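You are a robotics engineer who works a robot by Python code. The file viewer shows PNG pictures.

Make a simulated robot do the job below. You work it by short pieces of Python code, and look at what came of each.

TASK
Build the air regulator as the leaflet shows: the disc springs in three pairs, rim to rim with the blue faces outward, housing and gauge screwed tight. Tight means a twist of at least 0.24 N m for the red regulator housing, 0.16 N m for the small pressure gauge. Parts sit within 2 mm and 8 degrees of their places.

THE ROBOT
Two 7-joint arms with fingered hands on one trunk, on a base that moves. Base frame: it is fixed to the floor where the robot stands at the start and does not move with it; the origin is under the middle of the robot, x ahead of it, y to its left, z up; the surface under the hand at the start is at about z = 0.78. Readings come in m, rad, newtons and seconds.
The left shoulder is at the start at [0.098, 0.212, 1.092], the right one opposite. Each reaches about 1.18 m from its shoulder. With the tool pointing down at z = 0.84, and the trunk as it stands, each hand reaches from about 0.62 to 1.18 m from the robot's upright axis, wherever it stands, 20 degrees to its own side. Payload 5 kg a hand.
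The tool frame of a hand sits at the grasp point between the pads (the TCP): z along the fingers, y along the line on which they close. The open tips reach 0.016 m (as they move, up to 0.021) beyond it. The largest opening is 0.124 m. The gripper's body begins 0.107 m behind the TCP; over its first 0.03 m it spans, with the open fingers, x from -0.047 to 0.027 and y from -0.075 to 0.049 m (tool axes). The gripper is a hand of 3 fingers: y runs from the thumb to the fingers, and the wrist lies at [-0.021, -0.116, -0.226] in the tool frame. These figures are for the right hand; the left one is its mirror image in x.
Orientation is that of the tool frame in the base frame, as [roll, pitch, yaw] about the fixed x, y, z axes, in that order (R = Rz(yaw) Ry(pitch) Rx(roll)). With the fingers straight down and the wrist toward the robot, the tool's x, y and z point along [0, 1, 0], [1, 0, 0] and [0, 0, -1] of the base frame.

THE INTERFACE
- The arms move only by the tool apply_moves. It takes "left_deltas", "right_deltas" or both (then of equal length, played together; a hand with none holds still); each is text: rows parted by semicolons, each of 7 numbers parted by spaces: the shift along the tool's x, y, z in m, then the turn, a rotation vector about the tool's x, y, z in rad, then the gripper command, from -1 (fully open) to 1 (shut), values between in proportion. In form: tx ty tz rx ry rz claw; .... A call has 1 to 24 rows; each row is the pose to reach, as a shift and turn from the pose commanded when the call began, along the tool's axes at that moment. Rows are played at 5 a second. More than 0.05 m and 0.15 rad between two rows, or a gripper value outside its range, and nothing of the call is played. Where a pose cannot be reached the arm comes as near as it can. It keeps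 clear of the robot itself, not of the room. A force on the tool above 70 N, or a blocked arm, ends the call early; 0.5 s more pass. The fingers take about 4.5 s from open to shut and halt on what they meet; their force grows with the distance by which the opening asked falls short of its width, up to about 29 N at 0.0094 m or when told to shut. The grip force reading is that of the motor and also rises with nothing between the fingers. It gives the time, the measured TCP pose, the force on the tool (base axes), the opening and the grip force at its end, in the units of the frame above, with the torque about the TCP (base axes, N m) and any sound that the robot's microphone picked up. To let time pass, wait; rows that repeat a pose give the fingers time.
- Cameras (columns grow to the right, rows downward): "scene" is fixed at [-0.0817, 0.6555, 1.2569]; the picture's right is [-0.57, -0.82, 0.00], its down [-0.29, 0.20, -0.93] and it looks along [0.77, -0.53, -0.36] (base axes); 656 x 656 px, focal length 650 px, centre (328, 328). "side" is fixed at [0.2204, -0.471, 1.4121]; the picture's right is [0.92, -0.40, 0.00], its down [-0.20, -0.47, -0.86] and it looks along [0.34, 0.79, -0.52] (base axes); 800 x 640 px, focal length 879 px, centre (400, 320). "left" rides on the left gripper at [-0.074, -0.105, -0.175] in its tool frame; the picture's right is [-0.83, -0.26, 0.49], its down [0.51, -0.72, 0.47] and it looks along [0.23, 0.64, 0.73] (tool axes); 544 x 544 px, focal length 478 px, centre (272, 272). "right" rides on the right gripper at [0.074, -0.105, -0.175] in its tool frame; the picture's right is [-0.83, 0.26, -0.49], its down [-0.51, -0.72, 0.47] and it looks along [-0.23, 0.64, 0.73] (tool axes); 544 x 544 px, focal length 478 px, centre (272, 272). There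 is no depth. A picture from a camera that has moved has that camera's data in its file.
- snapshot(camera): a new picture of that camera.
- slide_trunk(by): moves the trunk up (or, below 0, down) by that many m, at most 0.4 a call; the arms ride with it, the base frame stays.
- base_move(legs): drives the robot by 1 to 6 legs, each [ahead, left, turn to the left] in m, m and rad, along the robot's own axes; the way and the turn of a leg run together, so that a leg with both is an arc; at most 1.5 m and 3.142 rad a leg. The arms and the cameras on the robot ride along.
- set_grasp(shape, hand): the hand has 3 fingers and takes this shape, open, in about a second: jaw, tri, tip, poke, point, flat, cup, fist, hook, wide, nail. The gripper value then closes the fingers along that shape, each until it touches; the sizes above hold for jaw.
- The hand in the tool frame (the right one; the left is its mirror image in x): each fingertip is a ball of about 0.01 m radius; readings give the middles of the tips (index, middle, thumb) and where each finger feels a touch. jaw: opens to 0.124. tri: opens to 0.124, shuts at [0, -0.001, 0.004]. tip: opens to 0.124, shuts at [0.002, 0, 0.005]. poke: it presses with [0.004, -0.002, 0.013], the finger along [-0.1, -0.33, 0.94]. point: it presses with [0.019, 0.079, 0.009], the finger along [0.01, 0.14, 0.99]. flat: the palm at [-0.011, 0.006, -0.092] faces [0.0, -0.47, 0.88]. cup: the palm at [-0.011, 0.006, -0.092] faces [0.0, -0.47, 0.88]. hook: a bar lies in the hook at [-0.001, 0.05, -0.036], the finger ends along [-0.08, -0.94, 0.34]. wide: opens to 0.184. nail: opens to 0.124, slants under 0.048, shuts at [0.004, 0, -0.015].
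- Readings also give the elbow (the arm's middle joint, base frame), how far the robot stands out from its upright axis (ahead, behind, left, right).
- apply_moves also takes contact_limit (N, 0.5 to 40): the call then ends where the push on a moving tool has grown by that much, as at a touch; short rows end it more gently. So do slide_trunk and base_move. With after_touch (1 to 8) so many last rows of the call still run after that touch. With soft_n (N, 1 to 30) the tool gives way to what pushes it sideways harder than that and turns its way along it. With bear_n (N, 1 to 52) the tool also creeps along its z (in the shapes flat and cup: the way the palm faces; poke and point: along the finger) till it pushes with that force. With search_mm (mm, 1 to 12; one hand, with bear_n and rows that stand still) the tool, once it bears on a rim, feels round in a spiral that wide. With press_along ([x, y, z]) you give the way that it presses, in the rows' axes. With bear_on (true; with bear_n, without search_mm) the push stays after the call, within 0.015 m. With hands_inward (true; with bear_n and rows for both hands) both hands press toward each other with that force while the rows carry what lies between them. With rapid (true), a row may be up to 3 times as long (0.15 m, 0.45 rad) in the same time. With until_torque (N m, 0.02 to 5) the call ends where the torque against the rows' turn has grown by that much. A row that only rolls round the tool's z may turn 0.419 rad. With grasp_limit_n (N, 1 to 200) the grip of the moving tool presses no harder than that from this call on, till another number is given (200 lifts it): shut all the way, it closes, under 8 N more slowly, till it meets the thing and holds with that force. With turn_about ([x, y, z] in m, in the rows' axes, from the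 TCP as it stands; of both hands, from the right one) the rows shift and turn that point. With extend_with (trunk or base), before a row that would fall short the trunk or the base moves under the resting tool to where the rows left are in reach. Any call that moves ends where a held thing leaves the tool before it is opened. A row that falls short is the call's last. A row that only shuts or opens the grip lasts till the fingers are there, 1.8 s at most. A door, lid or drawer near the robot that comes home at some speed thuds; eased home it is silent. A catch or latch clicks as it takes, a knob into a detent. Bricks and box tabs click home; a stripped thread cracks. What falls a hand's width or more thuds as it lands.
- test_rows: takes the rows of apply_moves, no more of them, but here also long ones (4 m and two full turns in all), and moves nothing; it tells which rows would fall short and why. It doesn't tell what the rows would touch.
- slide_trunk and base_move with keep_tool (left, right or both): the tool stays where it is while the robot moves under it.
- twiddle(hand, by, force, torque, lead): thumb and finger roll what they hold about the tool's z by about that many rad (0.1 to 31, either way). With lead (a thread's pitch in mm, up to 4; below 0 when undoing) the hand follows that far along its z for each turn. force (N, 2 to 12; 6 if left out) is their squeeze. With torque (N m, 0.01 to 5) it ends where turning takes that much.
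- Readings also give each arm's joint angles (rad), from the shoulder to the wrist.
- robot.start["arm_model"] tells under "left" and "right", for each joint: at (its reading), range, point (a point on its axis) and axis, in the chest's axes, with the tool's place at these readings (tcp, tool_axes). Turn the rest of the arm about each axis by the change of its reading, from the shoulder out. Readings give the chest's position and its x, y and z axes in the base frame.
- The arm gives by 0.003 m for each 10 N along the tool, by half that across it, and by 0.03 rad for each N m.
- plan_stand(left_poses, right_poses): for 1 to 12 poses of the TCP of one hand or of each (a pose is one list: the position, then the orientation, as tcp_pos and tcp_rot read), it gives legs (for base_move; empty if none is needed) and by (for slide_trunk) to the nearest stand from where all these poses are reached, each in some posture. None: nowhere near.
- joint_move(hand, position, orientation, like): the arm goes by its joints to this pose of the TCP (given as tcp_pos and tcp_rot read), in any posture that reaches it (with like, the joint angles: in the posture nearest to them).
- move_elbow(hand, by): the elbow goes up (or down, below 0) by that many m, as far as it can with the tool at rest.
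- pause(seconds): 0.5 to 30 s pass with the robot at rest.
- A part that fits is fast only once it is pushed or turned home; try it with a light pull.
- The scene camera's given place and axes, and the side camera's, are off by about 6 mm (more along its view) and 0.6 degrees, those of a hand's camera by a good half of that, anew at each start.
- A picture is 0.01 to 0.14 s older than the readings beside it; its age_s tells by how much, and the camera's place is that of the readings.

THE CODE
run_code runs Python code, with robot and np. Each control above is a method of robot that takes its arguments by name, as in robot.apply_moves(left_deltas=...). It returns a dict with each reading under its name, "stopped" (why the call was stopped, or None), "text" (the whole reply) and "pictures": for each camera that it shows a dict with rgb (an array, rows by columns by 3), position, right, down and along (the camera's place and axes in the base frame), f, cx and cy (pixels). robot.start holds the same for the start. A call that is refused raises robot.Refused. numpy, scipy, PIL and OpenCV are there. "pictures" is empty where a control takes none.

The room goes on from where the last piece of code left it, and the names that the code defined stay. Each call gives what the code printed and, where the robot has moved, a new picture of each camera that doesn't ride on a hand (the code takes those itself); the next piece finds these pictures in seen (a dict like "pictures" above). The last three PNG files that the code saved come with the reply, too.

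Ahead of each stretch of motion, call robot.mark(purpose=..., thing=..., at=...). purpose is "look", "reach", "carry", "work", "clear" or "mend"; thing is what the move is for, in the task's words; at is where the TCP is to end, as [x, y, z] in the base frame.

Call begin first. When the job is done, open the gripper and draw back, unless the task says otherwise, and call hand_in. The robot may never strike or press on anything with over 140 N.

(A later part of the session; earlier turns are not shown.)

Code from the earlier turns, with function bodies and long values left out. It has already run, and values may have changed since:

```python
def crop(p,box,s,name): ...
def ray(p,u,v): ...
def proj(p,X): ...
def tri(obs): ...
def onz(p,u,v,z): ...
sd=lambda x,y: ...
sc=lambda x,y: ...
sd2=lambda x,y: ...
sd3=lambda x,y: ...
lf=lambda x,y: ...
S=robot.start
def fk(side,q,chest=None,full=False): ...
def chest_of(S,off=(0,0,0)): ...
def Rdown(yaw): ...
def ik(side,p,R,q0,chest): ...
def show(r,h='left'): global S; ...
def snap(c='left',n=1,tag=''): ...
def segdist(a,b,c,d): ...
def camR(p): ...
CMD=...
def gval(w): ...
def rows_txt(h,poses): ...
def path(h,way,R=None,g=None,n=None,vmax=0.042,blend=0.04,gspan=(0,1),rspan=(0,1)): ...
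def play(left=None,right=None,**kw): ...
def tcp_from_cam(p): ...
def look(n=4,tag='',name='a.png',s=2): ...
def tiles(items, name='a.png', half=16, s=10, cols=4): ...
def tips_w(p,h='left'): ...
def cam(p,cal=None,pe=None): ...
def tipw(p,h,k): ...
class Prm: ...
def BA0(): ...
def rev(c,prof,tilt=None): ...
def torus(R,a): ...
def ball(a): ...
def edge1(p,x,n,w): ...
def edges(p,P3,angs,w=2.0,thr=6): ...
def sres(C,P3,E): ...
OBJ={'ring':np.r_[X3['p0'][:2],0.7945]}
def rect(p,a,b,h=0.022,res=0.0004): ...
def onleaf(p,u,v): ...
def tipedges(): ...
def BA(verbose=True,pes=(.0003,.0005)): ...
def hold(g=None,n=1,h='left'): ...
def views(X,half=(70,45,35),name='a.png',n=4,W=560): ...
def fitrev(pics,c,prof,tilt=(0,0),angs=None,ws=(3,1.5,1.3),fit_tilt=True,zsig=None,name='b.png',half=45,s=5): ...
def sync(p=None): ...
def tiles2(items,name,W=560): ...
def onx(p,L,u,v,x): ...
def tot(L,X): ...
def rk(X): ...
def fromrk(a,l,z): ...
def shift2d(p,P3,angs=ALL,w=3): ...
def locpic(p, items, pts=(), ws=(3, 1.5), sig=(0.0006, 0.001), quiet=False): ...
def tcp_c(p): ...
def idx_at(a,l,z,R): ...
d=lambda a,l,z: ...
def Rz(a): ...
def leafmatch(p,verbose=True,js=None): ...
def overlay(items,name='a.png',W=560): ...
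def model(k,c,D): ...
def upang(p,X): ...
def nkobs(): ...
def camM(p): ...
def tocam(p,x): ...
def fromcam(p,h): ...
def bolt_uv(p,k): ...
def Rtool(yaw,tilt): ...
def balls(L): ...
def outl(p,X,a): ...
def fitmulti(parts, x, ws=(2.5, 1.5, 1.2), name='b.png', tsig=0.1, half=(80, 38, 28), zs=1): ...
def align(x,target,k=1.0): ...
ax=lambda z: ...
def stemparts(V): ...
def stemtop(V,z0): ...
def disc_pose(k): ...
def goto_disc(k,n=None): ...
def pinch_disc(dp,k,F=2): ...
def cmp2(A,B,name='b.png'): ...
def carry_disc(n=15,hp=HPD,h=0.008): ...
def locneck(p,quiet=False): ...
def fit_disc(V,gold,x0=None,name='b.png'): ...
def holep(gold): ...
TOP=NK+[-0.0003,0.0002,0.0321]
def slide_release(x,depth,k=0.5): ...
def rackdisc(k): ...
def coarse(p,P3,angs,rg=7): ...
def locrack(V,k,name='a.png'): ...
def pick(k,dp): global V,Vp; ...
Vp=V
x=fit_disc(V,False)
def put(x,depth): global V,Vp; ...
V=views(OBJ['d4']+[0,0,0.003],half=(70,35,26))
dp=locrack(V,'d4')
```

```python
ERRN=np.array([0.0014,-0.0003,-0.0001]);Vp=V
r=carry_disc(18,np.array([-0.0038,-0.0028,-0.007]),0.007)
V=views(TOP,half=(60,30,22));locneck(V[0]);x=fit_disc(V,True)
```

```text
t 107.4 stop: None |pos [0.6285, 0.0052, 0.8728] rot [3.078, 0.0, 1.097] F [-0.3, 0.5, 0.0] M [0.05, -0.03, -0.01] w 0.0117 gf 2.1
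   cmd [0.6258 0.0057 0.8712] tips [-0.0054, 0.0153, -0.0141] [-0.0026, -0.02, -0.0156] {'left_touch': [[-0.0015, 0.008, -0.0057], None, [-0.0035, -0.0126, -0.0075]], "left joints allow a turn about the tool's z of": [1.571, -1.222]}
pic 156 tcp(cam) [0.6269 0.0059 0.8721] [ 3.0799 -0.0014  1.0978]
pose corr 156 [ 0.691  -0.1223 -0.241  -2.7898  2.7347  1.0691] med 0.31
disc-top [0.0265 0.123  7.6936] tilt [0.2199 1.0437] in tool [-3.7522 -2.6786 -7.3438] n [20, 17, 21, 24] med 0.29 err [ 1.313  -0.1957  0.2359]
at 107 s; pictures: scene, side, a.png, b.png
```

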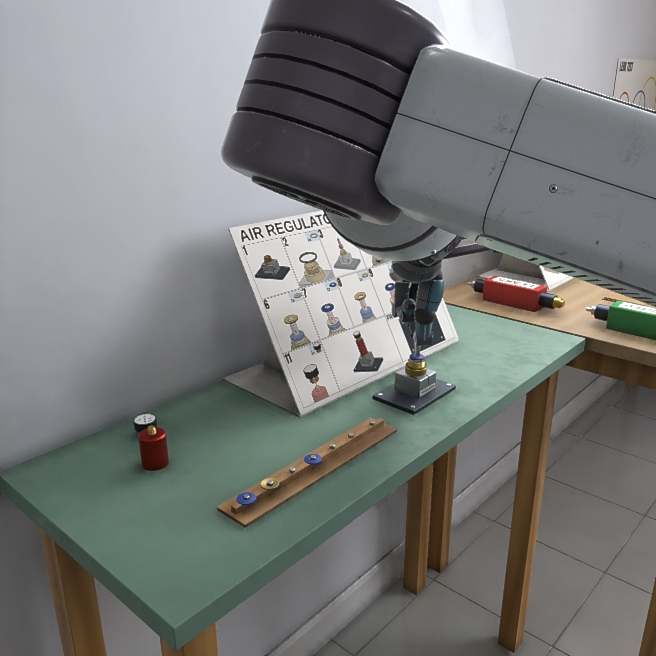

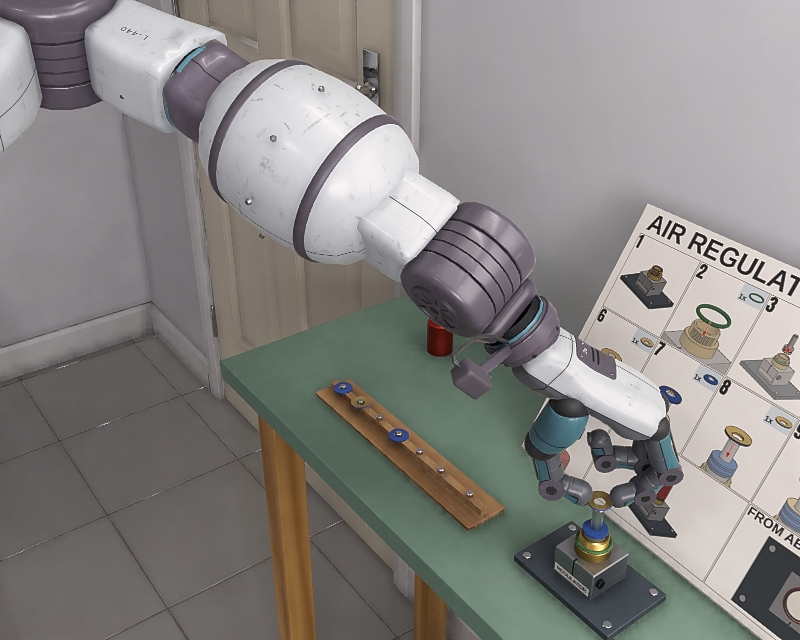

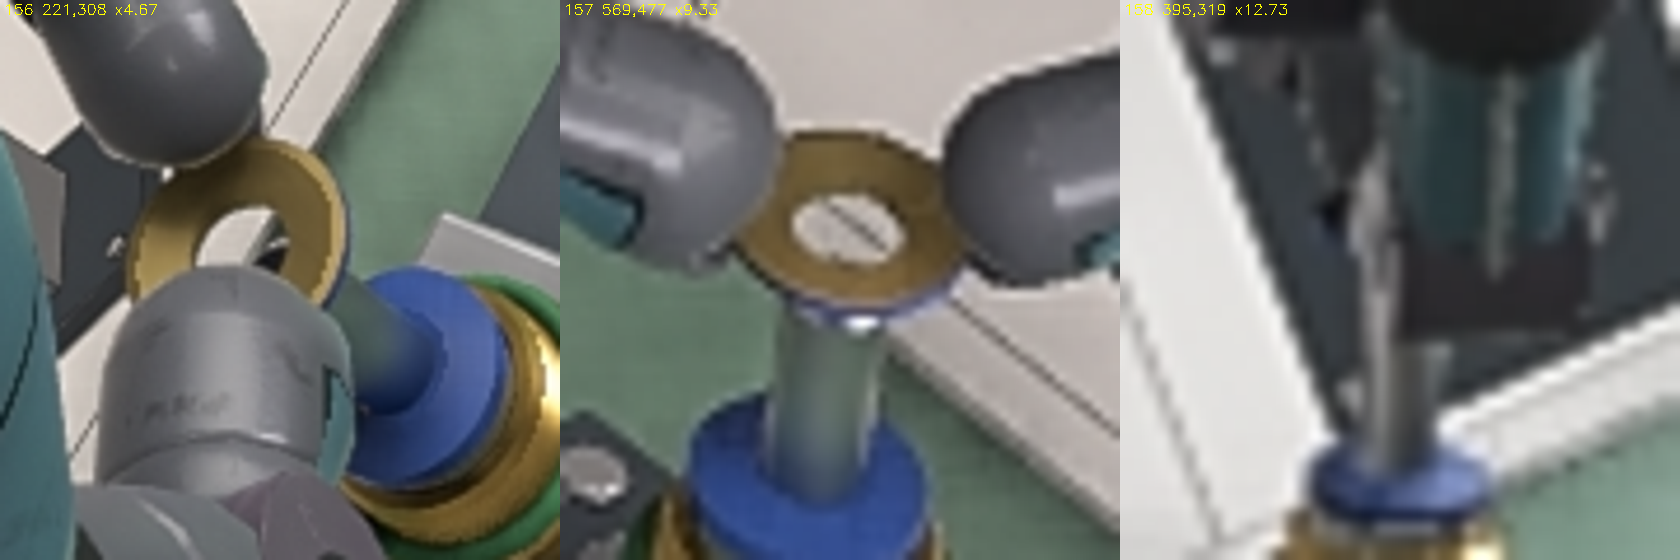

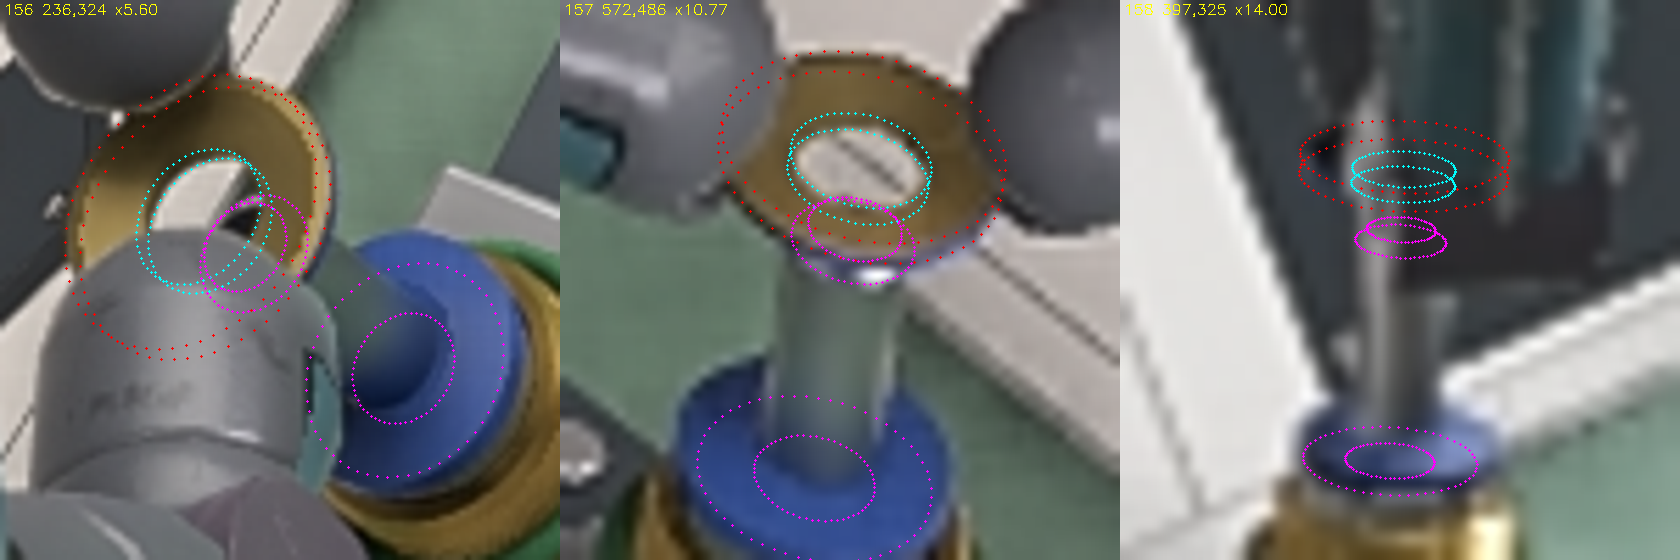

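```python
r=put(x,0.0178)
```

```text
t 109.4 stop: None |pos [0.6275, 0.0041, 0.847] rot [3.078, 0.0, 1.097] F [0.4, 1.1, -0.3] M [0.0, 0.01, 0.0] w 0.0117 gf 2.0
   cmd [0.6258 0.0056 0.8457] tips [-0.0054, 0.0153, -0.0141] [-0.0026, -0.02, -0.0156] {'left_touch': [[-0.0036, 0.0076, -0.0069], None, [-0.0043, -0.0133, -0.0066]], "left joints allow a turn about the tool's z of": [1.571, -1.222]}
pic 159 tcp(cam) [0.6274 0.0038 0.8464] [3.0787 0.0013 1.0969]
t 110.8 stop: None |pos [0.6275, 0.004, 0.8472] rot [3.078, 0.0, 1.097] F [1.7, -0.4, -0.1] M [-0.04, 0.01, 0.0] w 0.0273 gf 0.1
   cmd [0.6258 0.0056 0.8457] tips [-0.0035, 0.0238, -0.0136] [-0.0027, -0.0245, -0.0162] {'left_mean force': [0.01, -0.07, 0.06], 'right_mean force': [-0.01, 0.06, 0.06], "left joints allow a turn about the tool's z of": [1.571, -1.222]}
pic 162 tcp(cam) [0.6274 0.0038 0.8466] [3.0785 0.0013 1.0969]
at 111 s; pictures: scene, side, b.png, a.png
```

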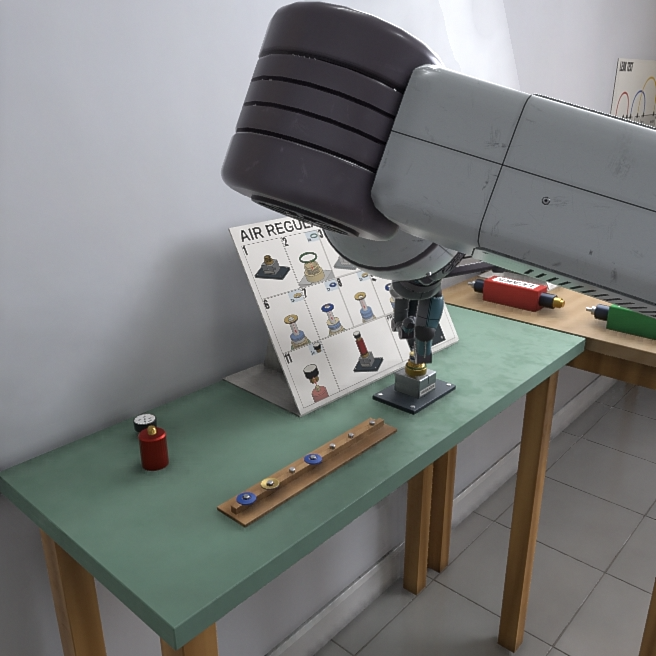

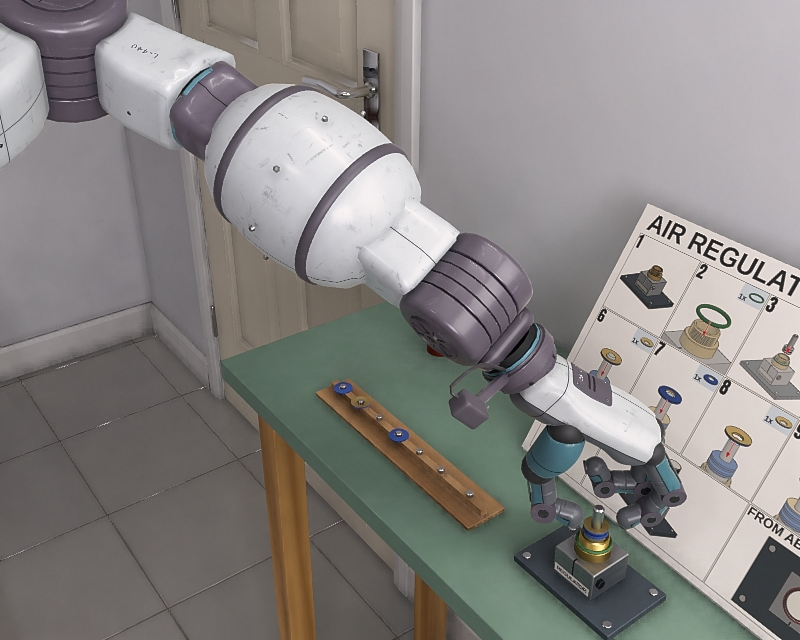

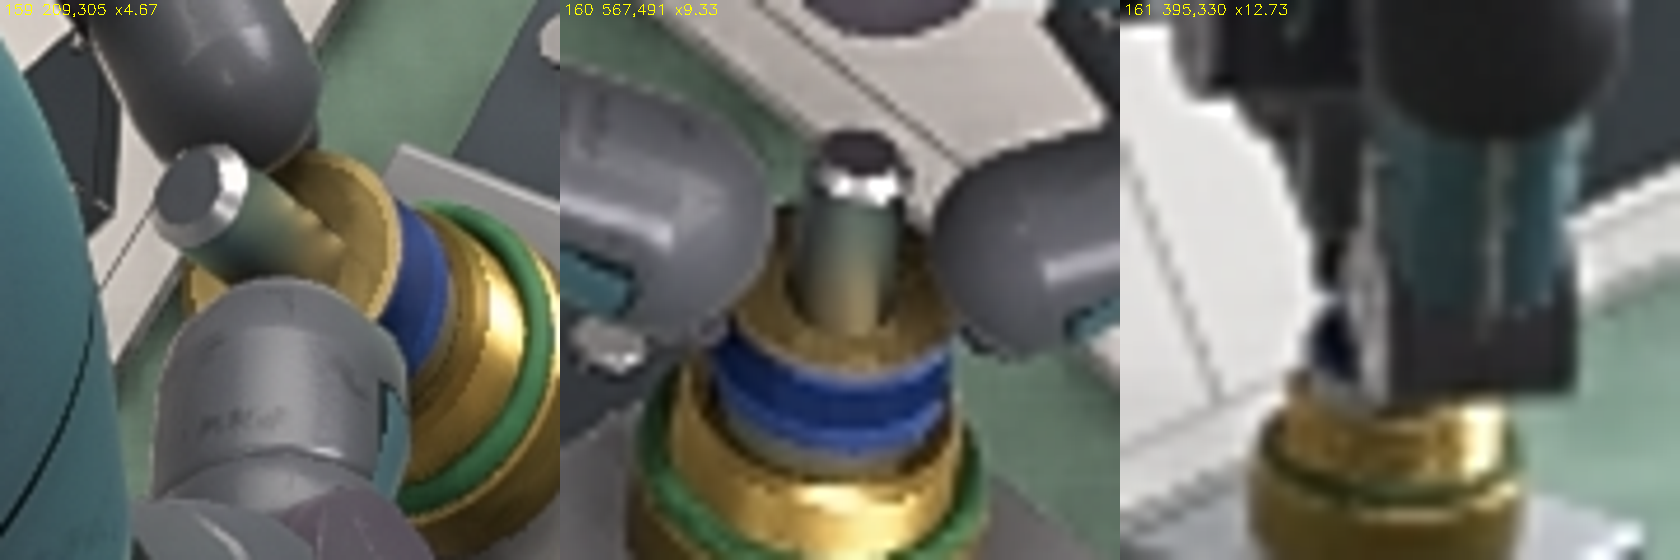

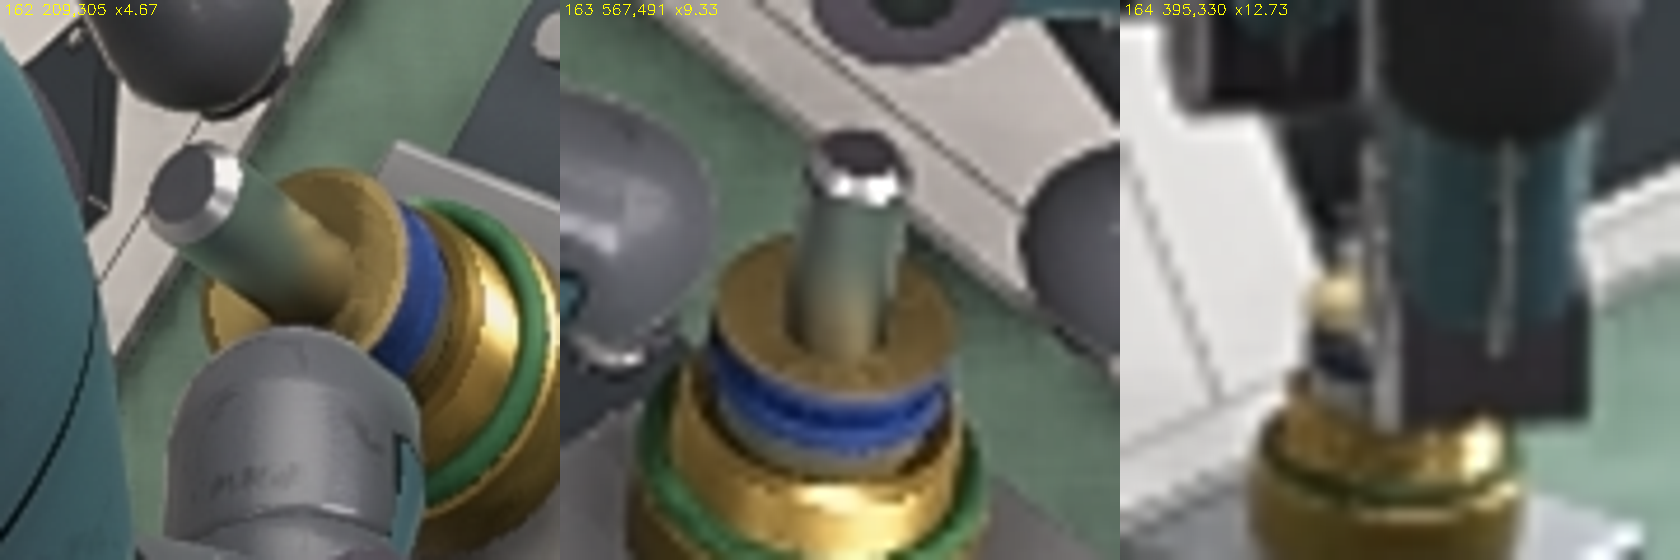

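```python
ERRK=np.array([0.0019,-0.0009,0.0011])
r=goto_disc('d3',16)
V=views(OBJ['d3']+[0,0,0.003],half=(70,35,26));dp=locrack(V,'d3');print(dp*1000,S['left_elbow'])
```

```text
t 114.4 stop: None |pos [0.5397, 0.2601, 0.7857] rot [3.085, -0.001, 1.8] F [0.7, 0.3, -0.7] M [0.05, -0.03, -0.02] w 0.0273 gf 0.1
   cmd [0.5372 0.2615 0.7846] tips [-0.0041, 0.023, -0.0155] [-0.0027, -0.0245, -0.0162] {"left joints allow a turn about the tool's z of": [0.698, -1.92]}
pic 165 tcp(cam) [0.5387 0.2606 0.7837] [3.087  0.0001 1.8014]
shift [ 0. -2.] 0 disc in tool [-4.5385 -1.5926 -9.3935] err [ 1.1077 -0.5281 -0.3463]
[ 0.7378 -0.3798  1.4296] [0.1126, 0.544, 1.1612]
at 114 s; pictures: scene, side, a.png
```

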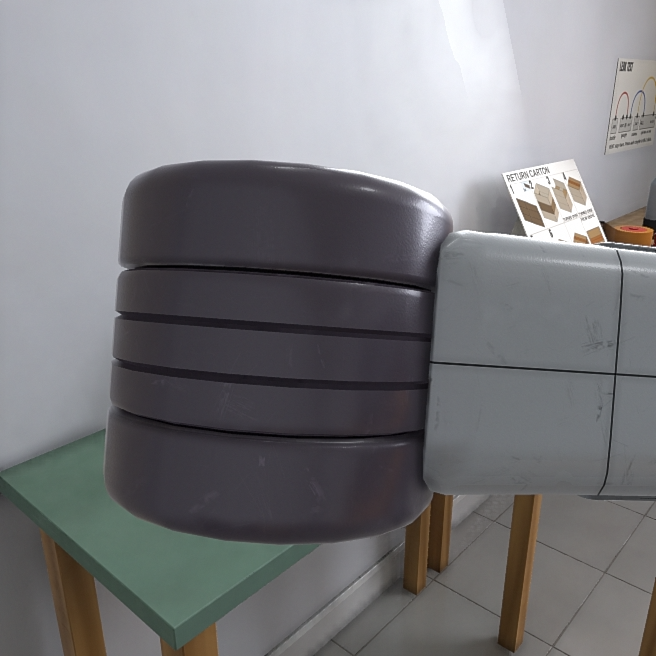

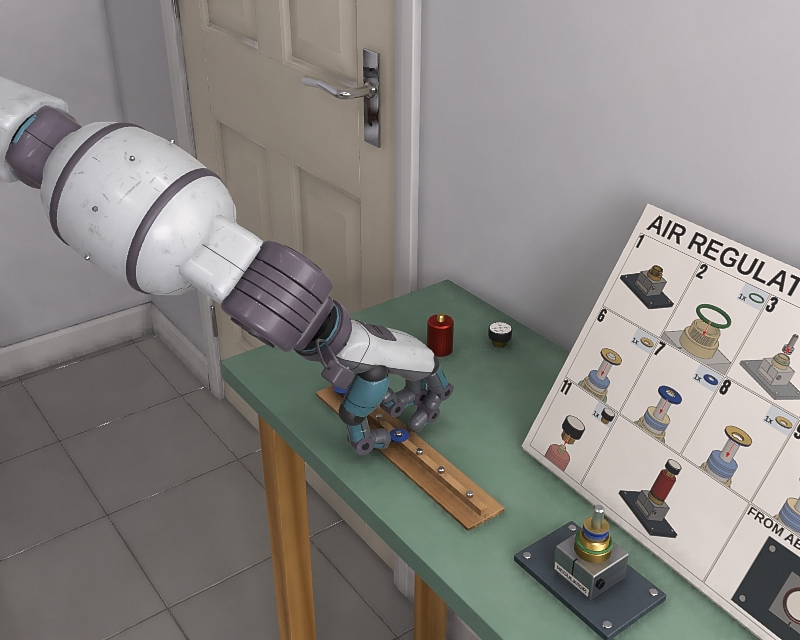

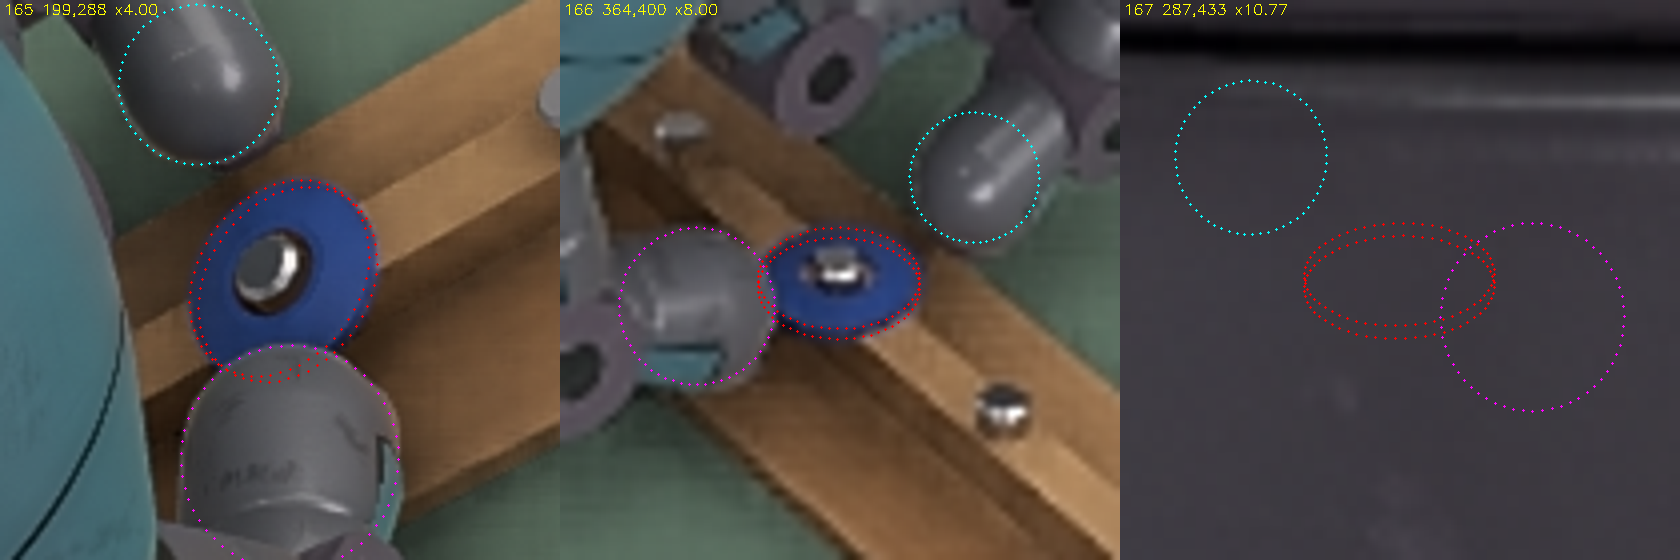

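```python
r=pick('d3',dp*0.7)
```

```text
t 115.9 stop: stopped in row 2 (left hand): the held thing left the tool; the commanded pose is now the measured one |pos [0.5391, 0.2591, 0.7882] rot [3.085, -0.001, 1.8] F [-0.5, 0.2, -0.2] M [0.0, 0.06, -0.01] w 0.016 gf 0.1
   cmd [0.5378 0.2612 0.7856] tips [-0.005, 0.0162, -0.0139] [-0.0032, -0.0211, -0.0165] {'left_touch': [[-0.0044, 0.0067, -0.0115], None, [-0.0046, -0.014, -0.0076]], "left joints allow a turn about the tool's z of": [0.698, -1.92], 'stopped in row 2 (left hand)': 'the held thing left the tool; the commanded pose is now the measured one'}
pic 168 tcp(cam) [0.5385 0.2601 0.7853] [ 3.0878 -0.0016  1.8002]
t 117.7 stop: None |pos [0.5398, 0.2595, 0.7997] rot [3.085, -0.001, 1.8] F [-0.3, -0.1, -0.1] M [0.04, -0.04, 0.05] w 0.013 gf 2.2
   cmd [0.5378 0.2612 0.7976] tips [-0.0052, 0.0152, -0.0135] [-0.0035, -0.0188, -0.0162] {'left_touch': [[-0.0032, 0.0089, -0.0068], None, [-0.0051, -0.0124, -0.0076]], "left joints allow a turn about the tool's z of": [4.014, -1.92]}
pic 171 tcp(cam) [0.5392 0.26   0.7989] [ 3.0852 -0.0016  1.8004]
at 118 s; pictures: scene, side, b.png, a.png
```

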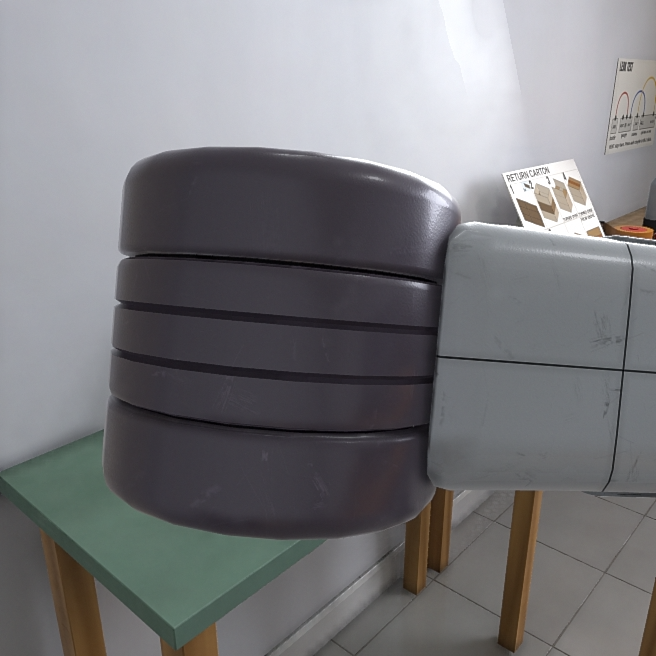

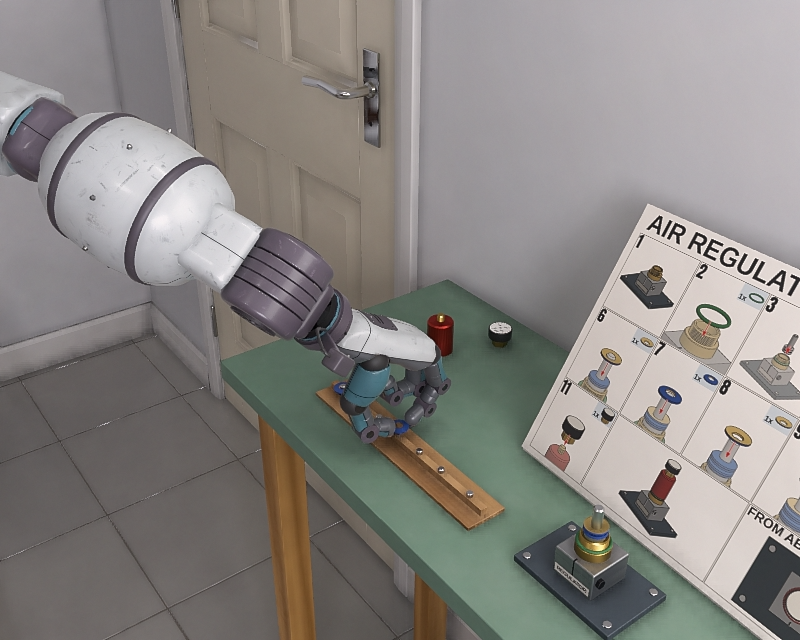

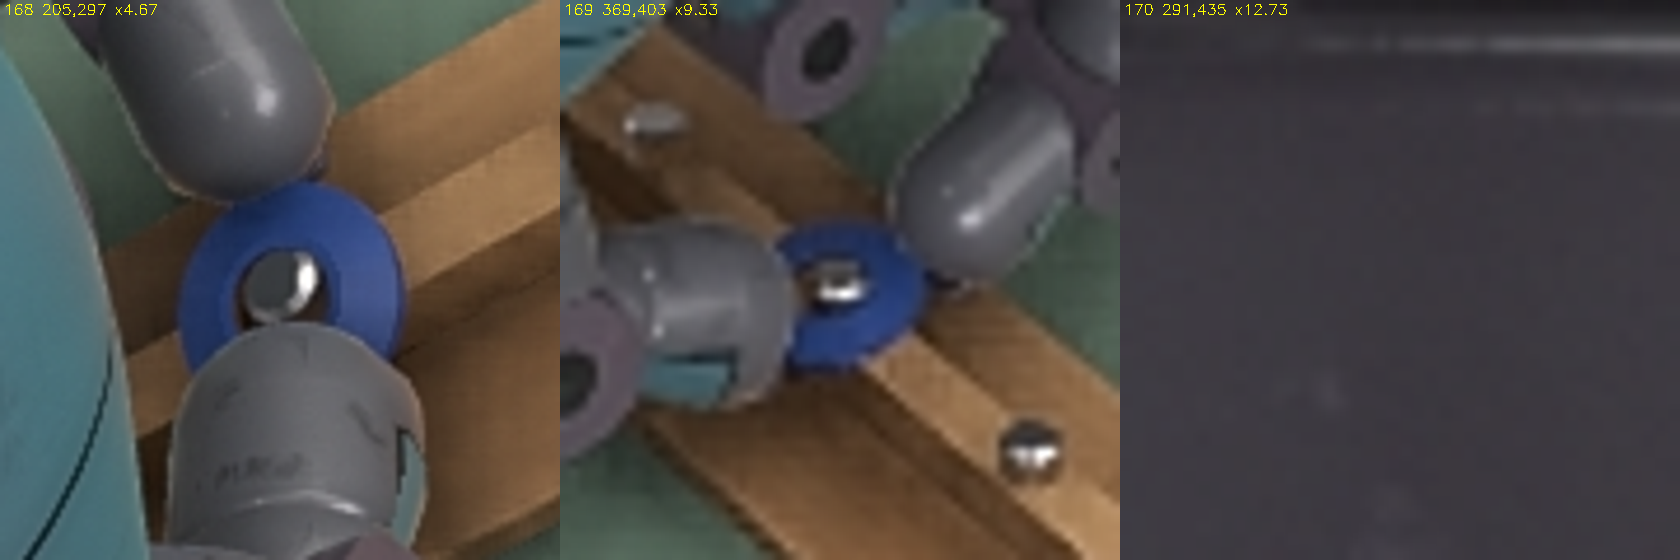

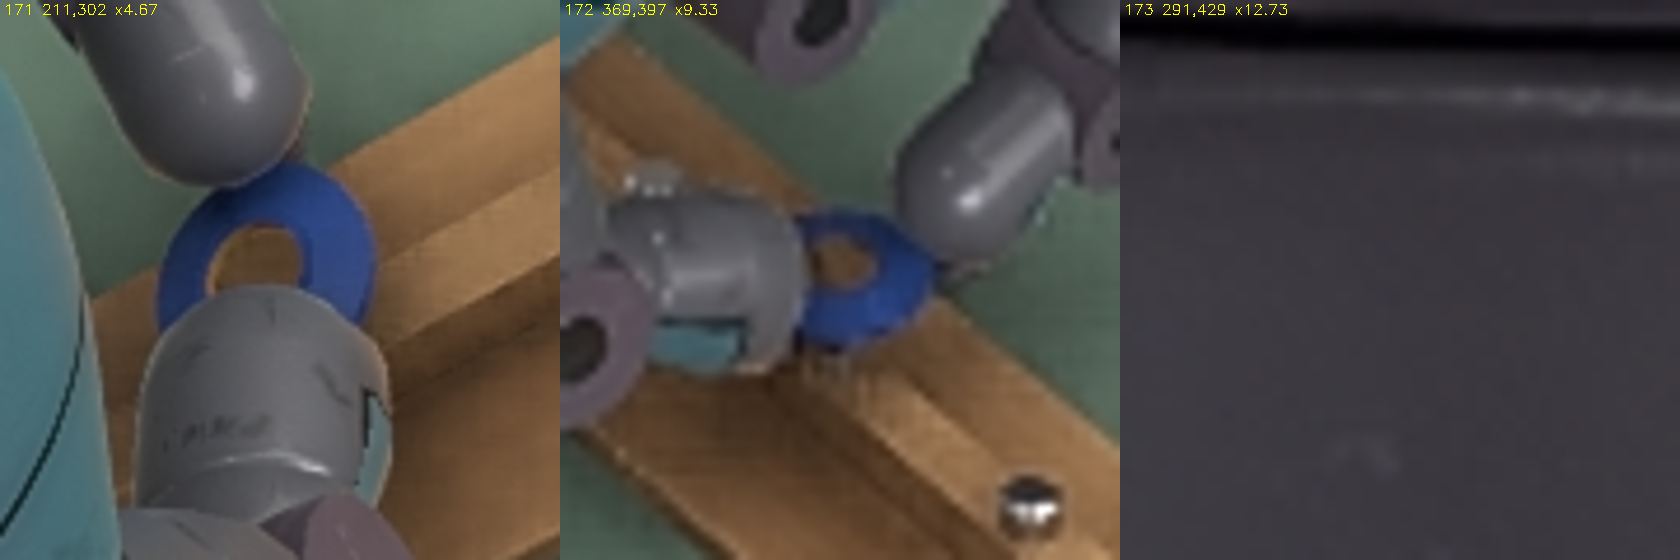

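```python
CMD['left']['p']=CMD['left']['p']+[0.0005,-0.0002,0.0006];Vp=V
r=carry_disc(17,np.array([-0.0042,-0.0025,-0.0072]),0.007)
V=views(TOP,half=(60,30,22));locneck(V[0]);x=fit_disc(V,False)
```

```text
t 121.6 stop: None |pos [0.6272, 0.0045, 0.8707] rot [3.089, 0.001, 1.099] F [0.3, 0.3, 0.3] M [0.02, -0.03, -0.02] w 0.0129 gf 1.7
   cmd [0.6257 0.0062 0.871 ] tips [-0.0052, 0.0152, -0.0135] [-0.0035, -0.0188, -0.0162] {'left_touch': [[-0.0029, 0.0087, -0.0069], None, [-0.0041, -0.0135, -0.0071]], "left joints allow a turn about the tool's z of": [1.571, -1.222]}
pic 174 tcp(cam) [0.6268 0.0053 0.8701] [3.0895 0.0006 1.1009]
pose corr 174 [ 0.8338  0.0717 -0.4416 -0.3892  0.5369  0.0704] med 0.2
disc-top [1.5468 1.053  6.0392] tilt [-2.9864 -0.8638] in tool [-2.2393 -2.2265 -7.563 ] n [21, 16, 19, 24] med 0.23 err [ 1.7742 -0.8571 -1.464 ]
at 122 s; pictures: scene, side, a.png, b.png
```

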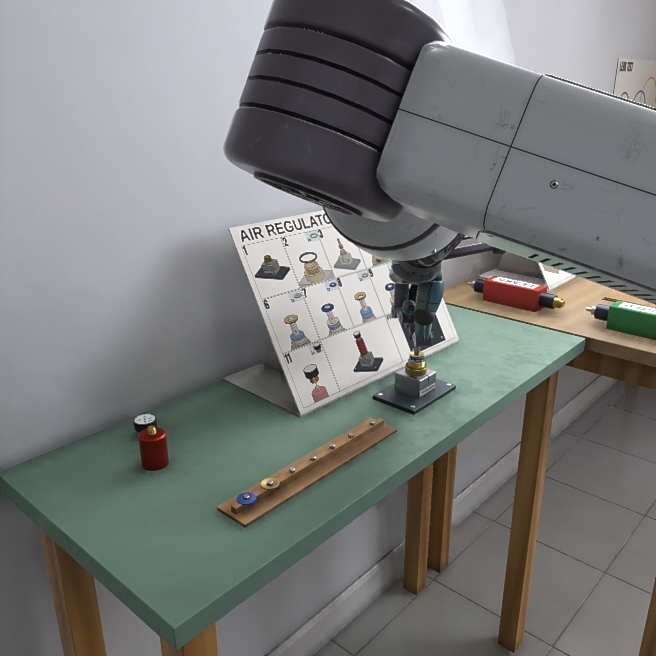

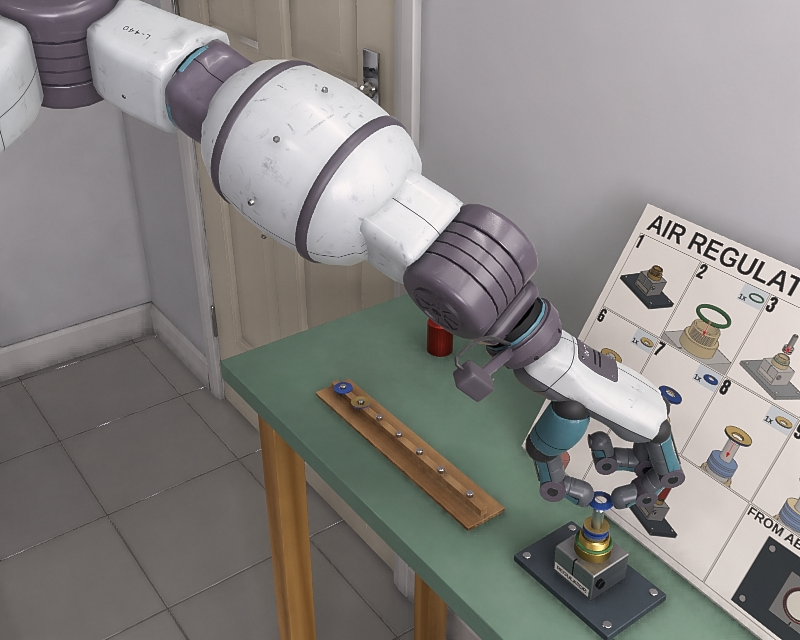

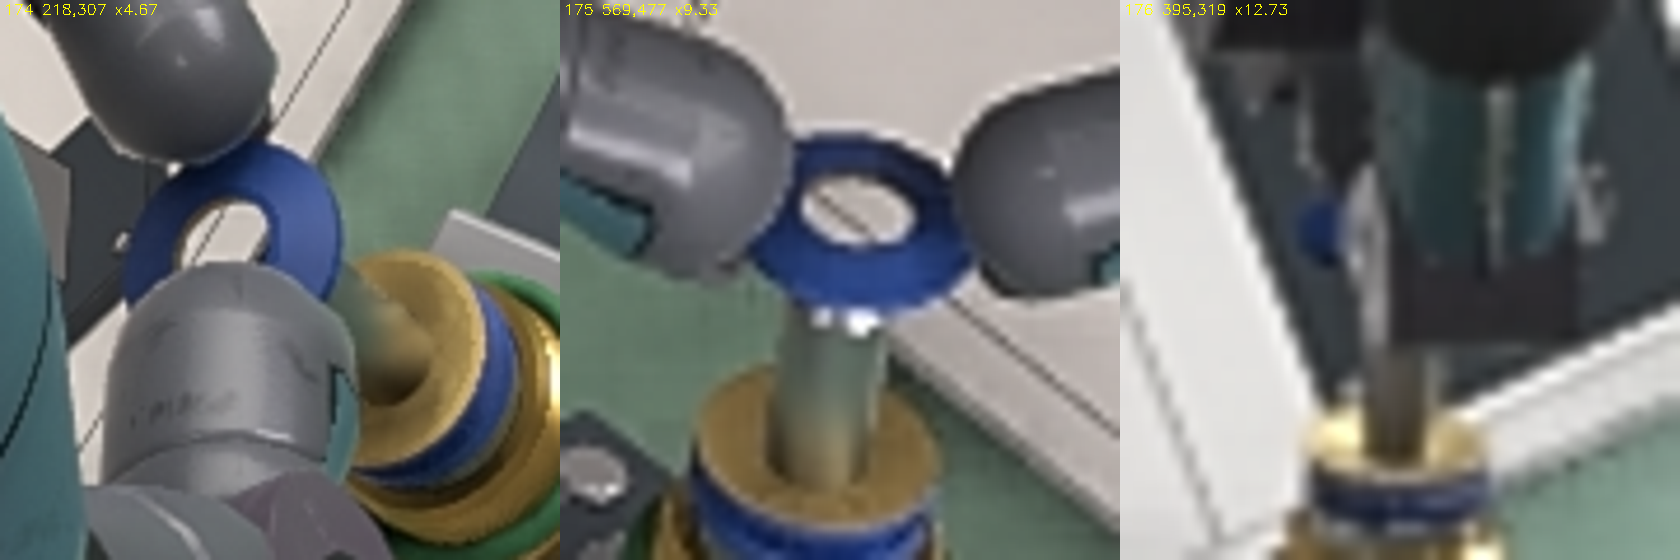

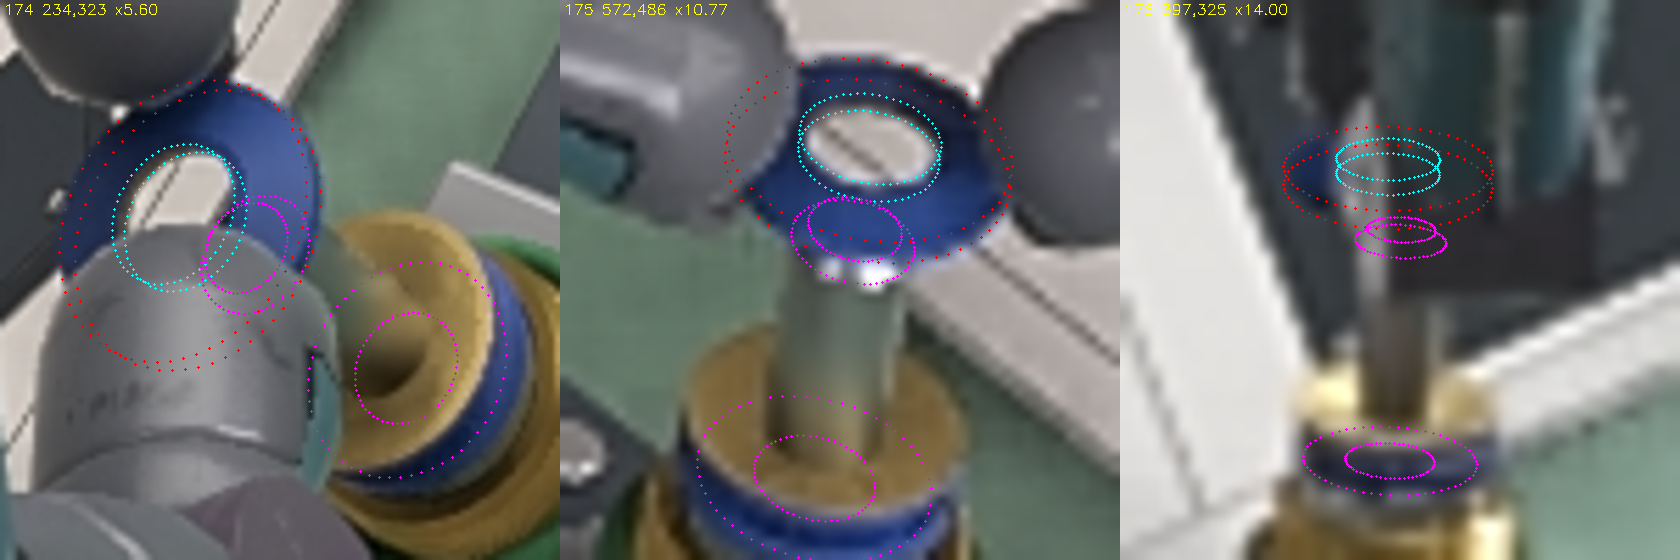

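```python
CMD['left']['p']=CMD['left']['p']+[0.0002,-0.0004,-0.0012]
TOP=TOP+[0.0002,0.0001,0]
c=CMD['left'];p=c['p']+TOP+[0,0,0.001]-x[:3];hc=tocam(V[0],x)
r=play(left=[(p+[0,0,0.0035],c['R'],1.0),(p+[0,0,0.001],c['R'],1.0),(p,c['R'],1.0)])
V=views(TOP,half=(60,30,22));locneck(V[0]);x=fit_disc(V,False,fromcam(V[0],hc))
```

```text
t 122.5 stop: None |pos [0.6256, 0.0036, 0.8663] rot [3.089, 0.001, 1.098] F [0.3, -0.2, -0.2] M [-0.01, 0.01, -0.02] w 0.0129 gf 2.2
   cmd [0.6246 0.0048 0.8648] tips [-0.0052, 0.0152, -0.0135] [-0.0035, -0.0188, -0.0162] {'left_touch': [[-0.003, 0.0093, -0.0074], None, [-0.0038, -0.0131, -0.0067]], "left joints allow a turn about the tool's z of": [1.571, -1.222]}
pic 177 tcp(cam) [0.6259 0.0037 0.8649] [3.0867 0.0018 1.0992]
pose corr 177 [ 0.3313  0.7361 -0.2499  0.0547  0.8794  0.6147] med 0.27
disc-top [-0.2603  0.1356  1.2228] tilt [-3.2822 -0.647 ] in tool [-2.3427 -2.37   -7.7724] n [22, 16, 19, 19] med 0.27 err [ 1.5114 -0.3179 -0.2387]
at 123 s; pictures: scene, side, a.png, b.png
```

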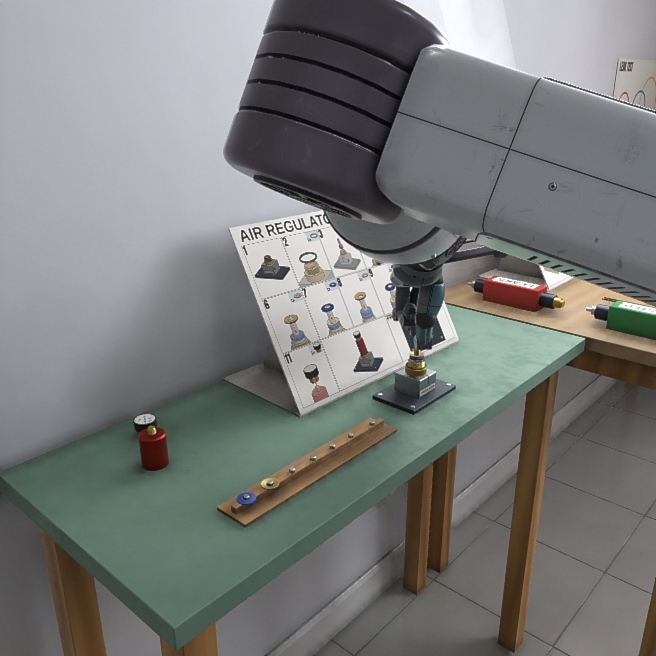

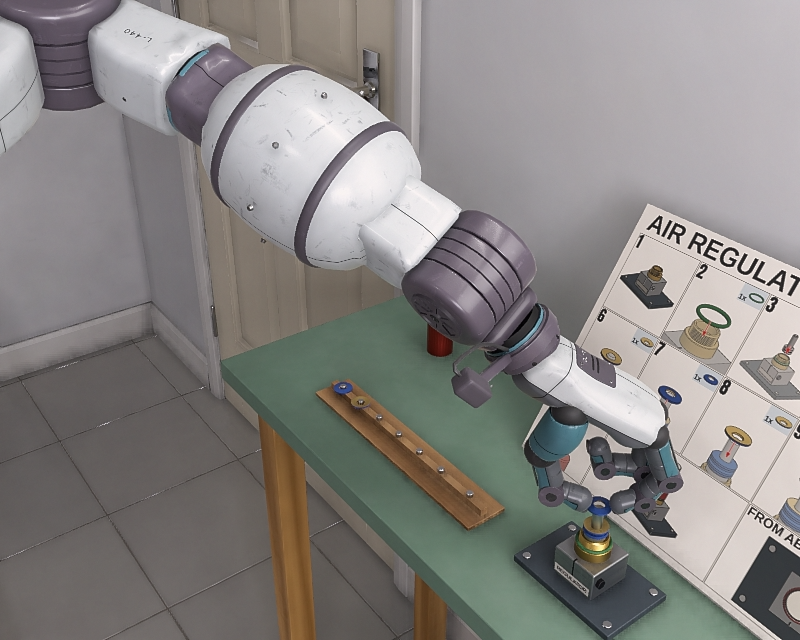

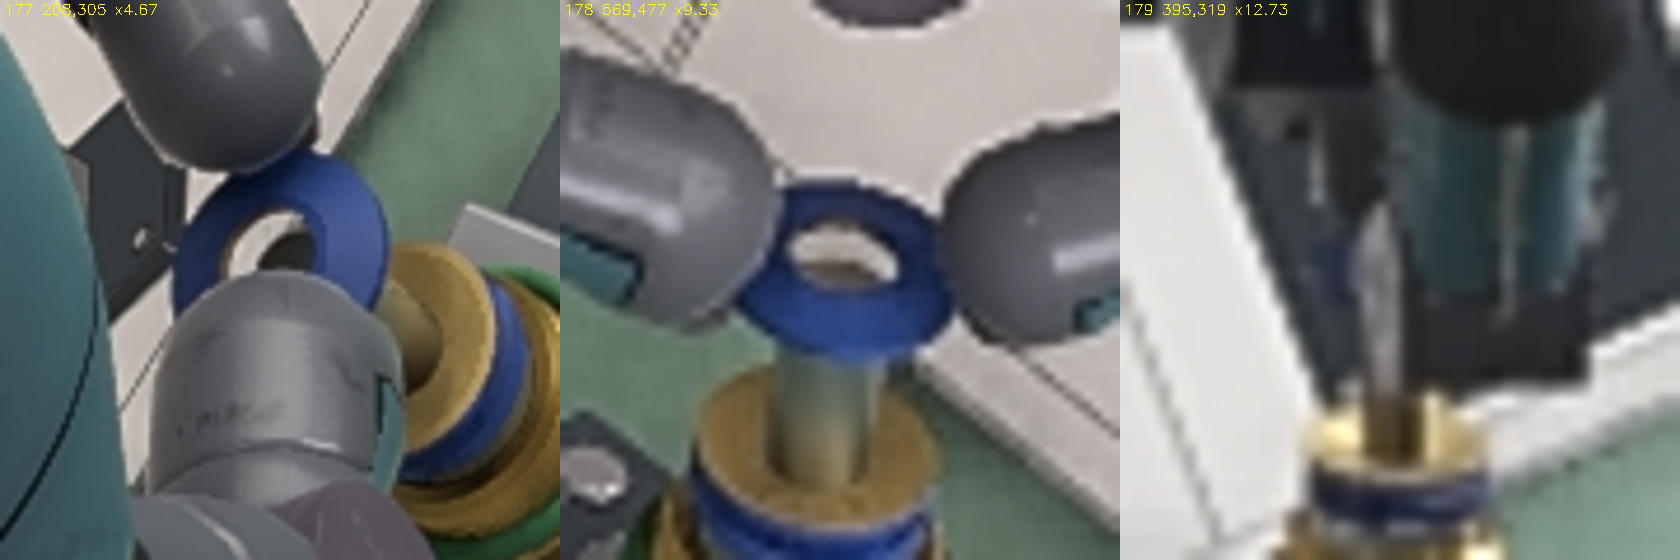

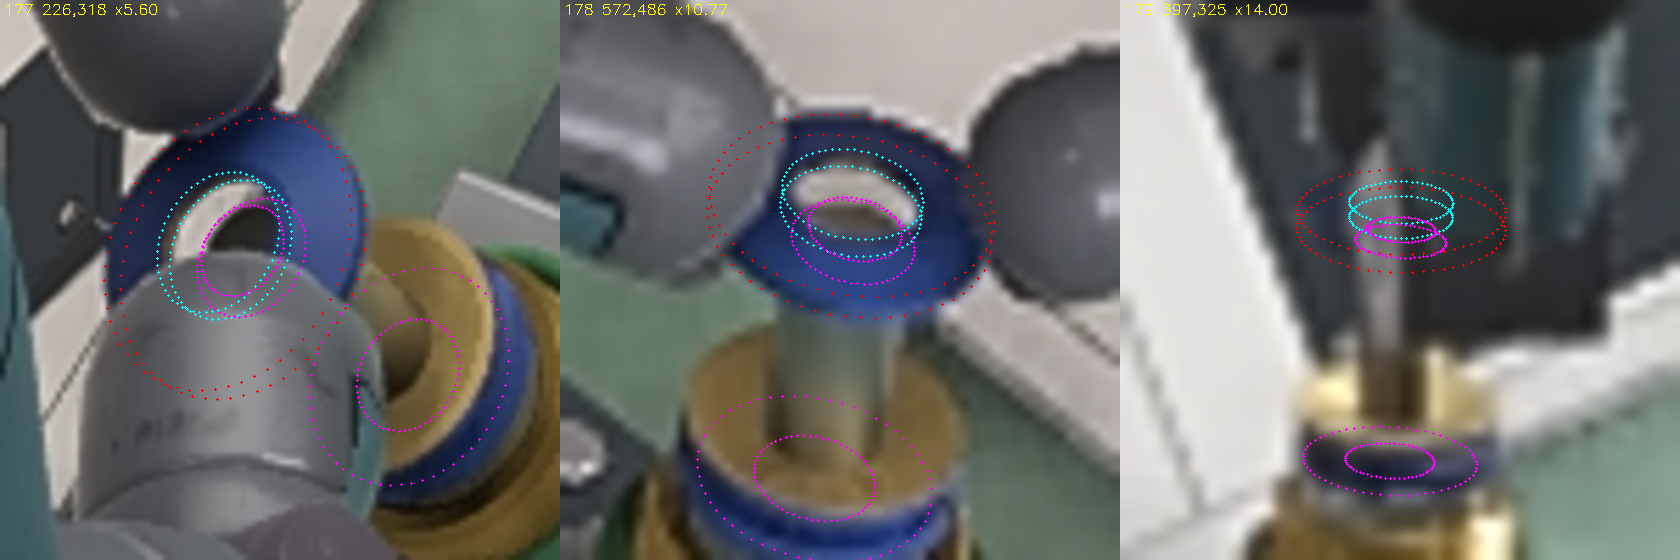

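```python
def put(x,depth):
    global V,Vp
    c=CMD['left'];off=TOP-x[:3];p=c['p']+off;R=c['R']
    h=-off[2];zs=[z for z in [h-0.0015]+[z for z in(0.0025,-0.0005) if z<h-0.003]]+[-0.004]
    rest=depth-0.004;m=int(np.ceil(rest/0.005))+1
    zs+=[-0.004-rest*np.sin(np.pi/2*k/m) for k in range(1,m+1)]
    robot.mark(purpose='carry',thing='disc spring',at=list(p-[0,0,depth]))
    r=play(left=[(p+[0,0,z],R,1.0) for z in zs])
    Vp=views(TOP-[0,0,0.014],half=(60,30,22),name='b.png',n=2)
    t=r.get('left_touch')
    if r['stopped'] is None and t and t[0] and t[2] and min(t[0][2],t[2][2])>-0.0115:
        robot.mark(purpose='clear',thing='disc spring',at=list(CMD['left']['p']))
        r=play(left=hold(gval(0.027),1))
        V=views(TOP-[0,0,0.014],half=(60,30,22))
    else:
        print('NOT RELEASED')
        if r['stopped']: sync(Vp[0])
    return r
r=put(x,0.0147)
```

```text
t 124.0 stop: None |pos [0.6251, 0.0037, 0.8498] rot [3.089, 0.001, 1.098] F [-0.6, -0.4, 0.5] M [-0.05, -0.02, 0.0] w 0.0129 gf 1.9
   cmd [0.6249 0.0047 0.8488] tips [-0.0052, 0.0152, -0.0135] [-0.0035, -0.0188, -0.0162] {'left_touch': [[-0.0033, 0.0093, -0.0069], None, [-0.0043, -0.0127, -0.0068]], "left joints allow a turn about the tool's z of": [1.571, -1.222]}
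pic 180 tcp(cam) [0.6258 0.004  0.8486] [3.0883 0.001  1.0997]
t 125.3 stop: None |pos [0.625, 0.0037, 0.8499] rot [3.089, 0.001, 1.098] F [-1.0, 0.0, -0.5] M [0.0, 0.02, 0.03] w 0.0264 gf 0.0
   cmd [0.6249 0.0047 0.8488] tips [-0.0038, 0.0232, -0.0143] [-0.0016, -0.0236, -0.0166] {'left_mean force': [0.19, -0.12, -0.12], 'right_mean force': [-0.2, 0.18, -0.19], "left joints allow a turn about the tool's z of": [1.571, -1.222]}
pic 183 tcp(cam) [0.6259 0.004  0.8487] [3.0882 0.0011 1.0998]
at 125 s; pictures: scene, side, b.png, a.png
```

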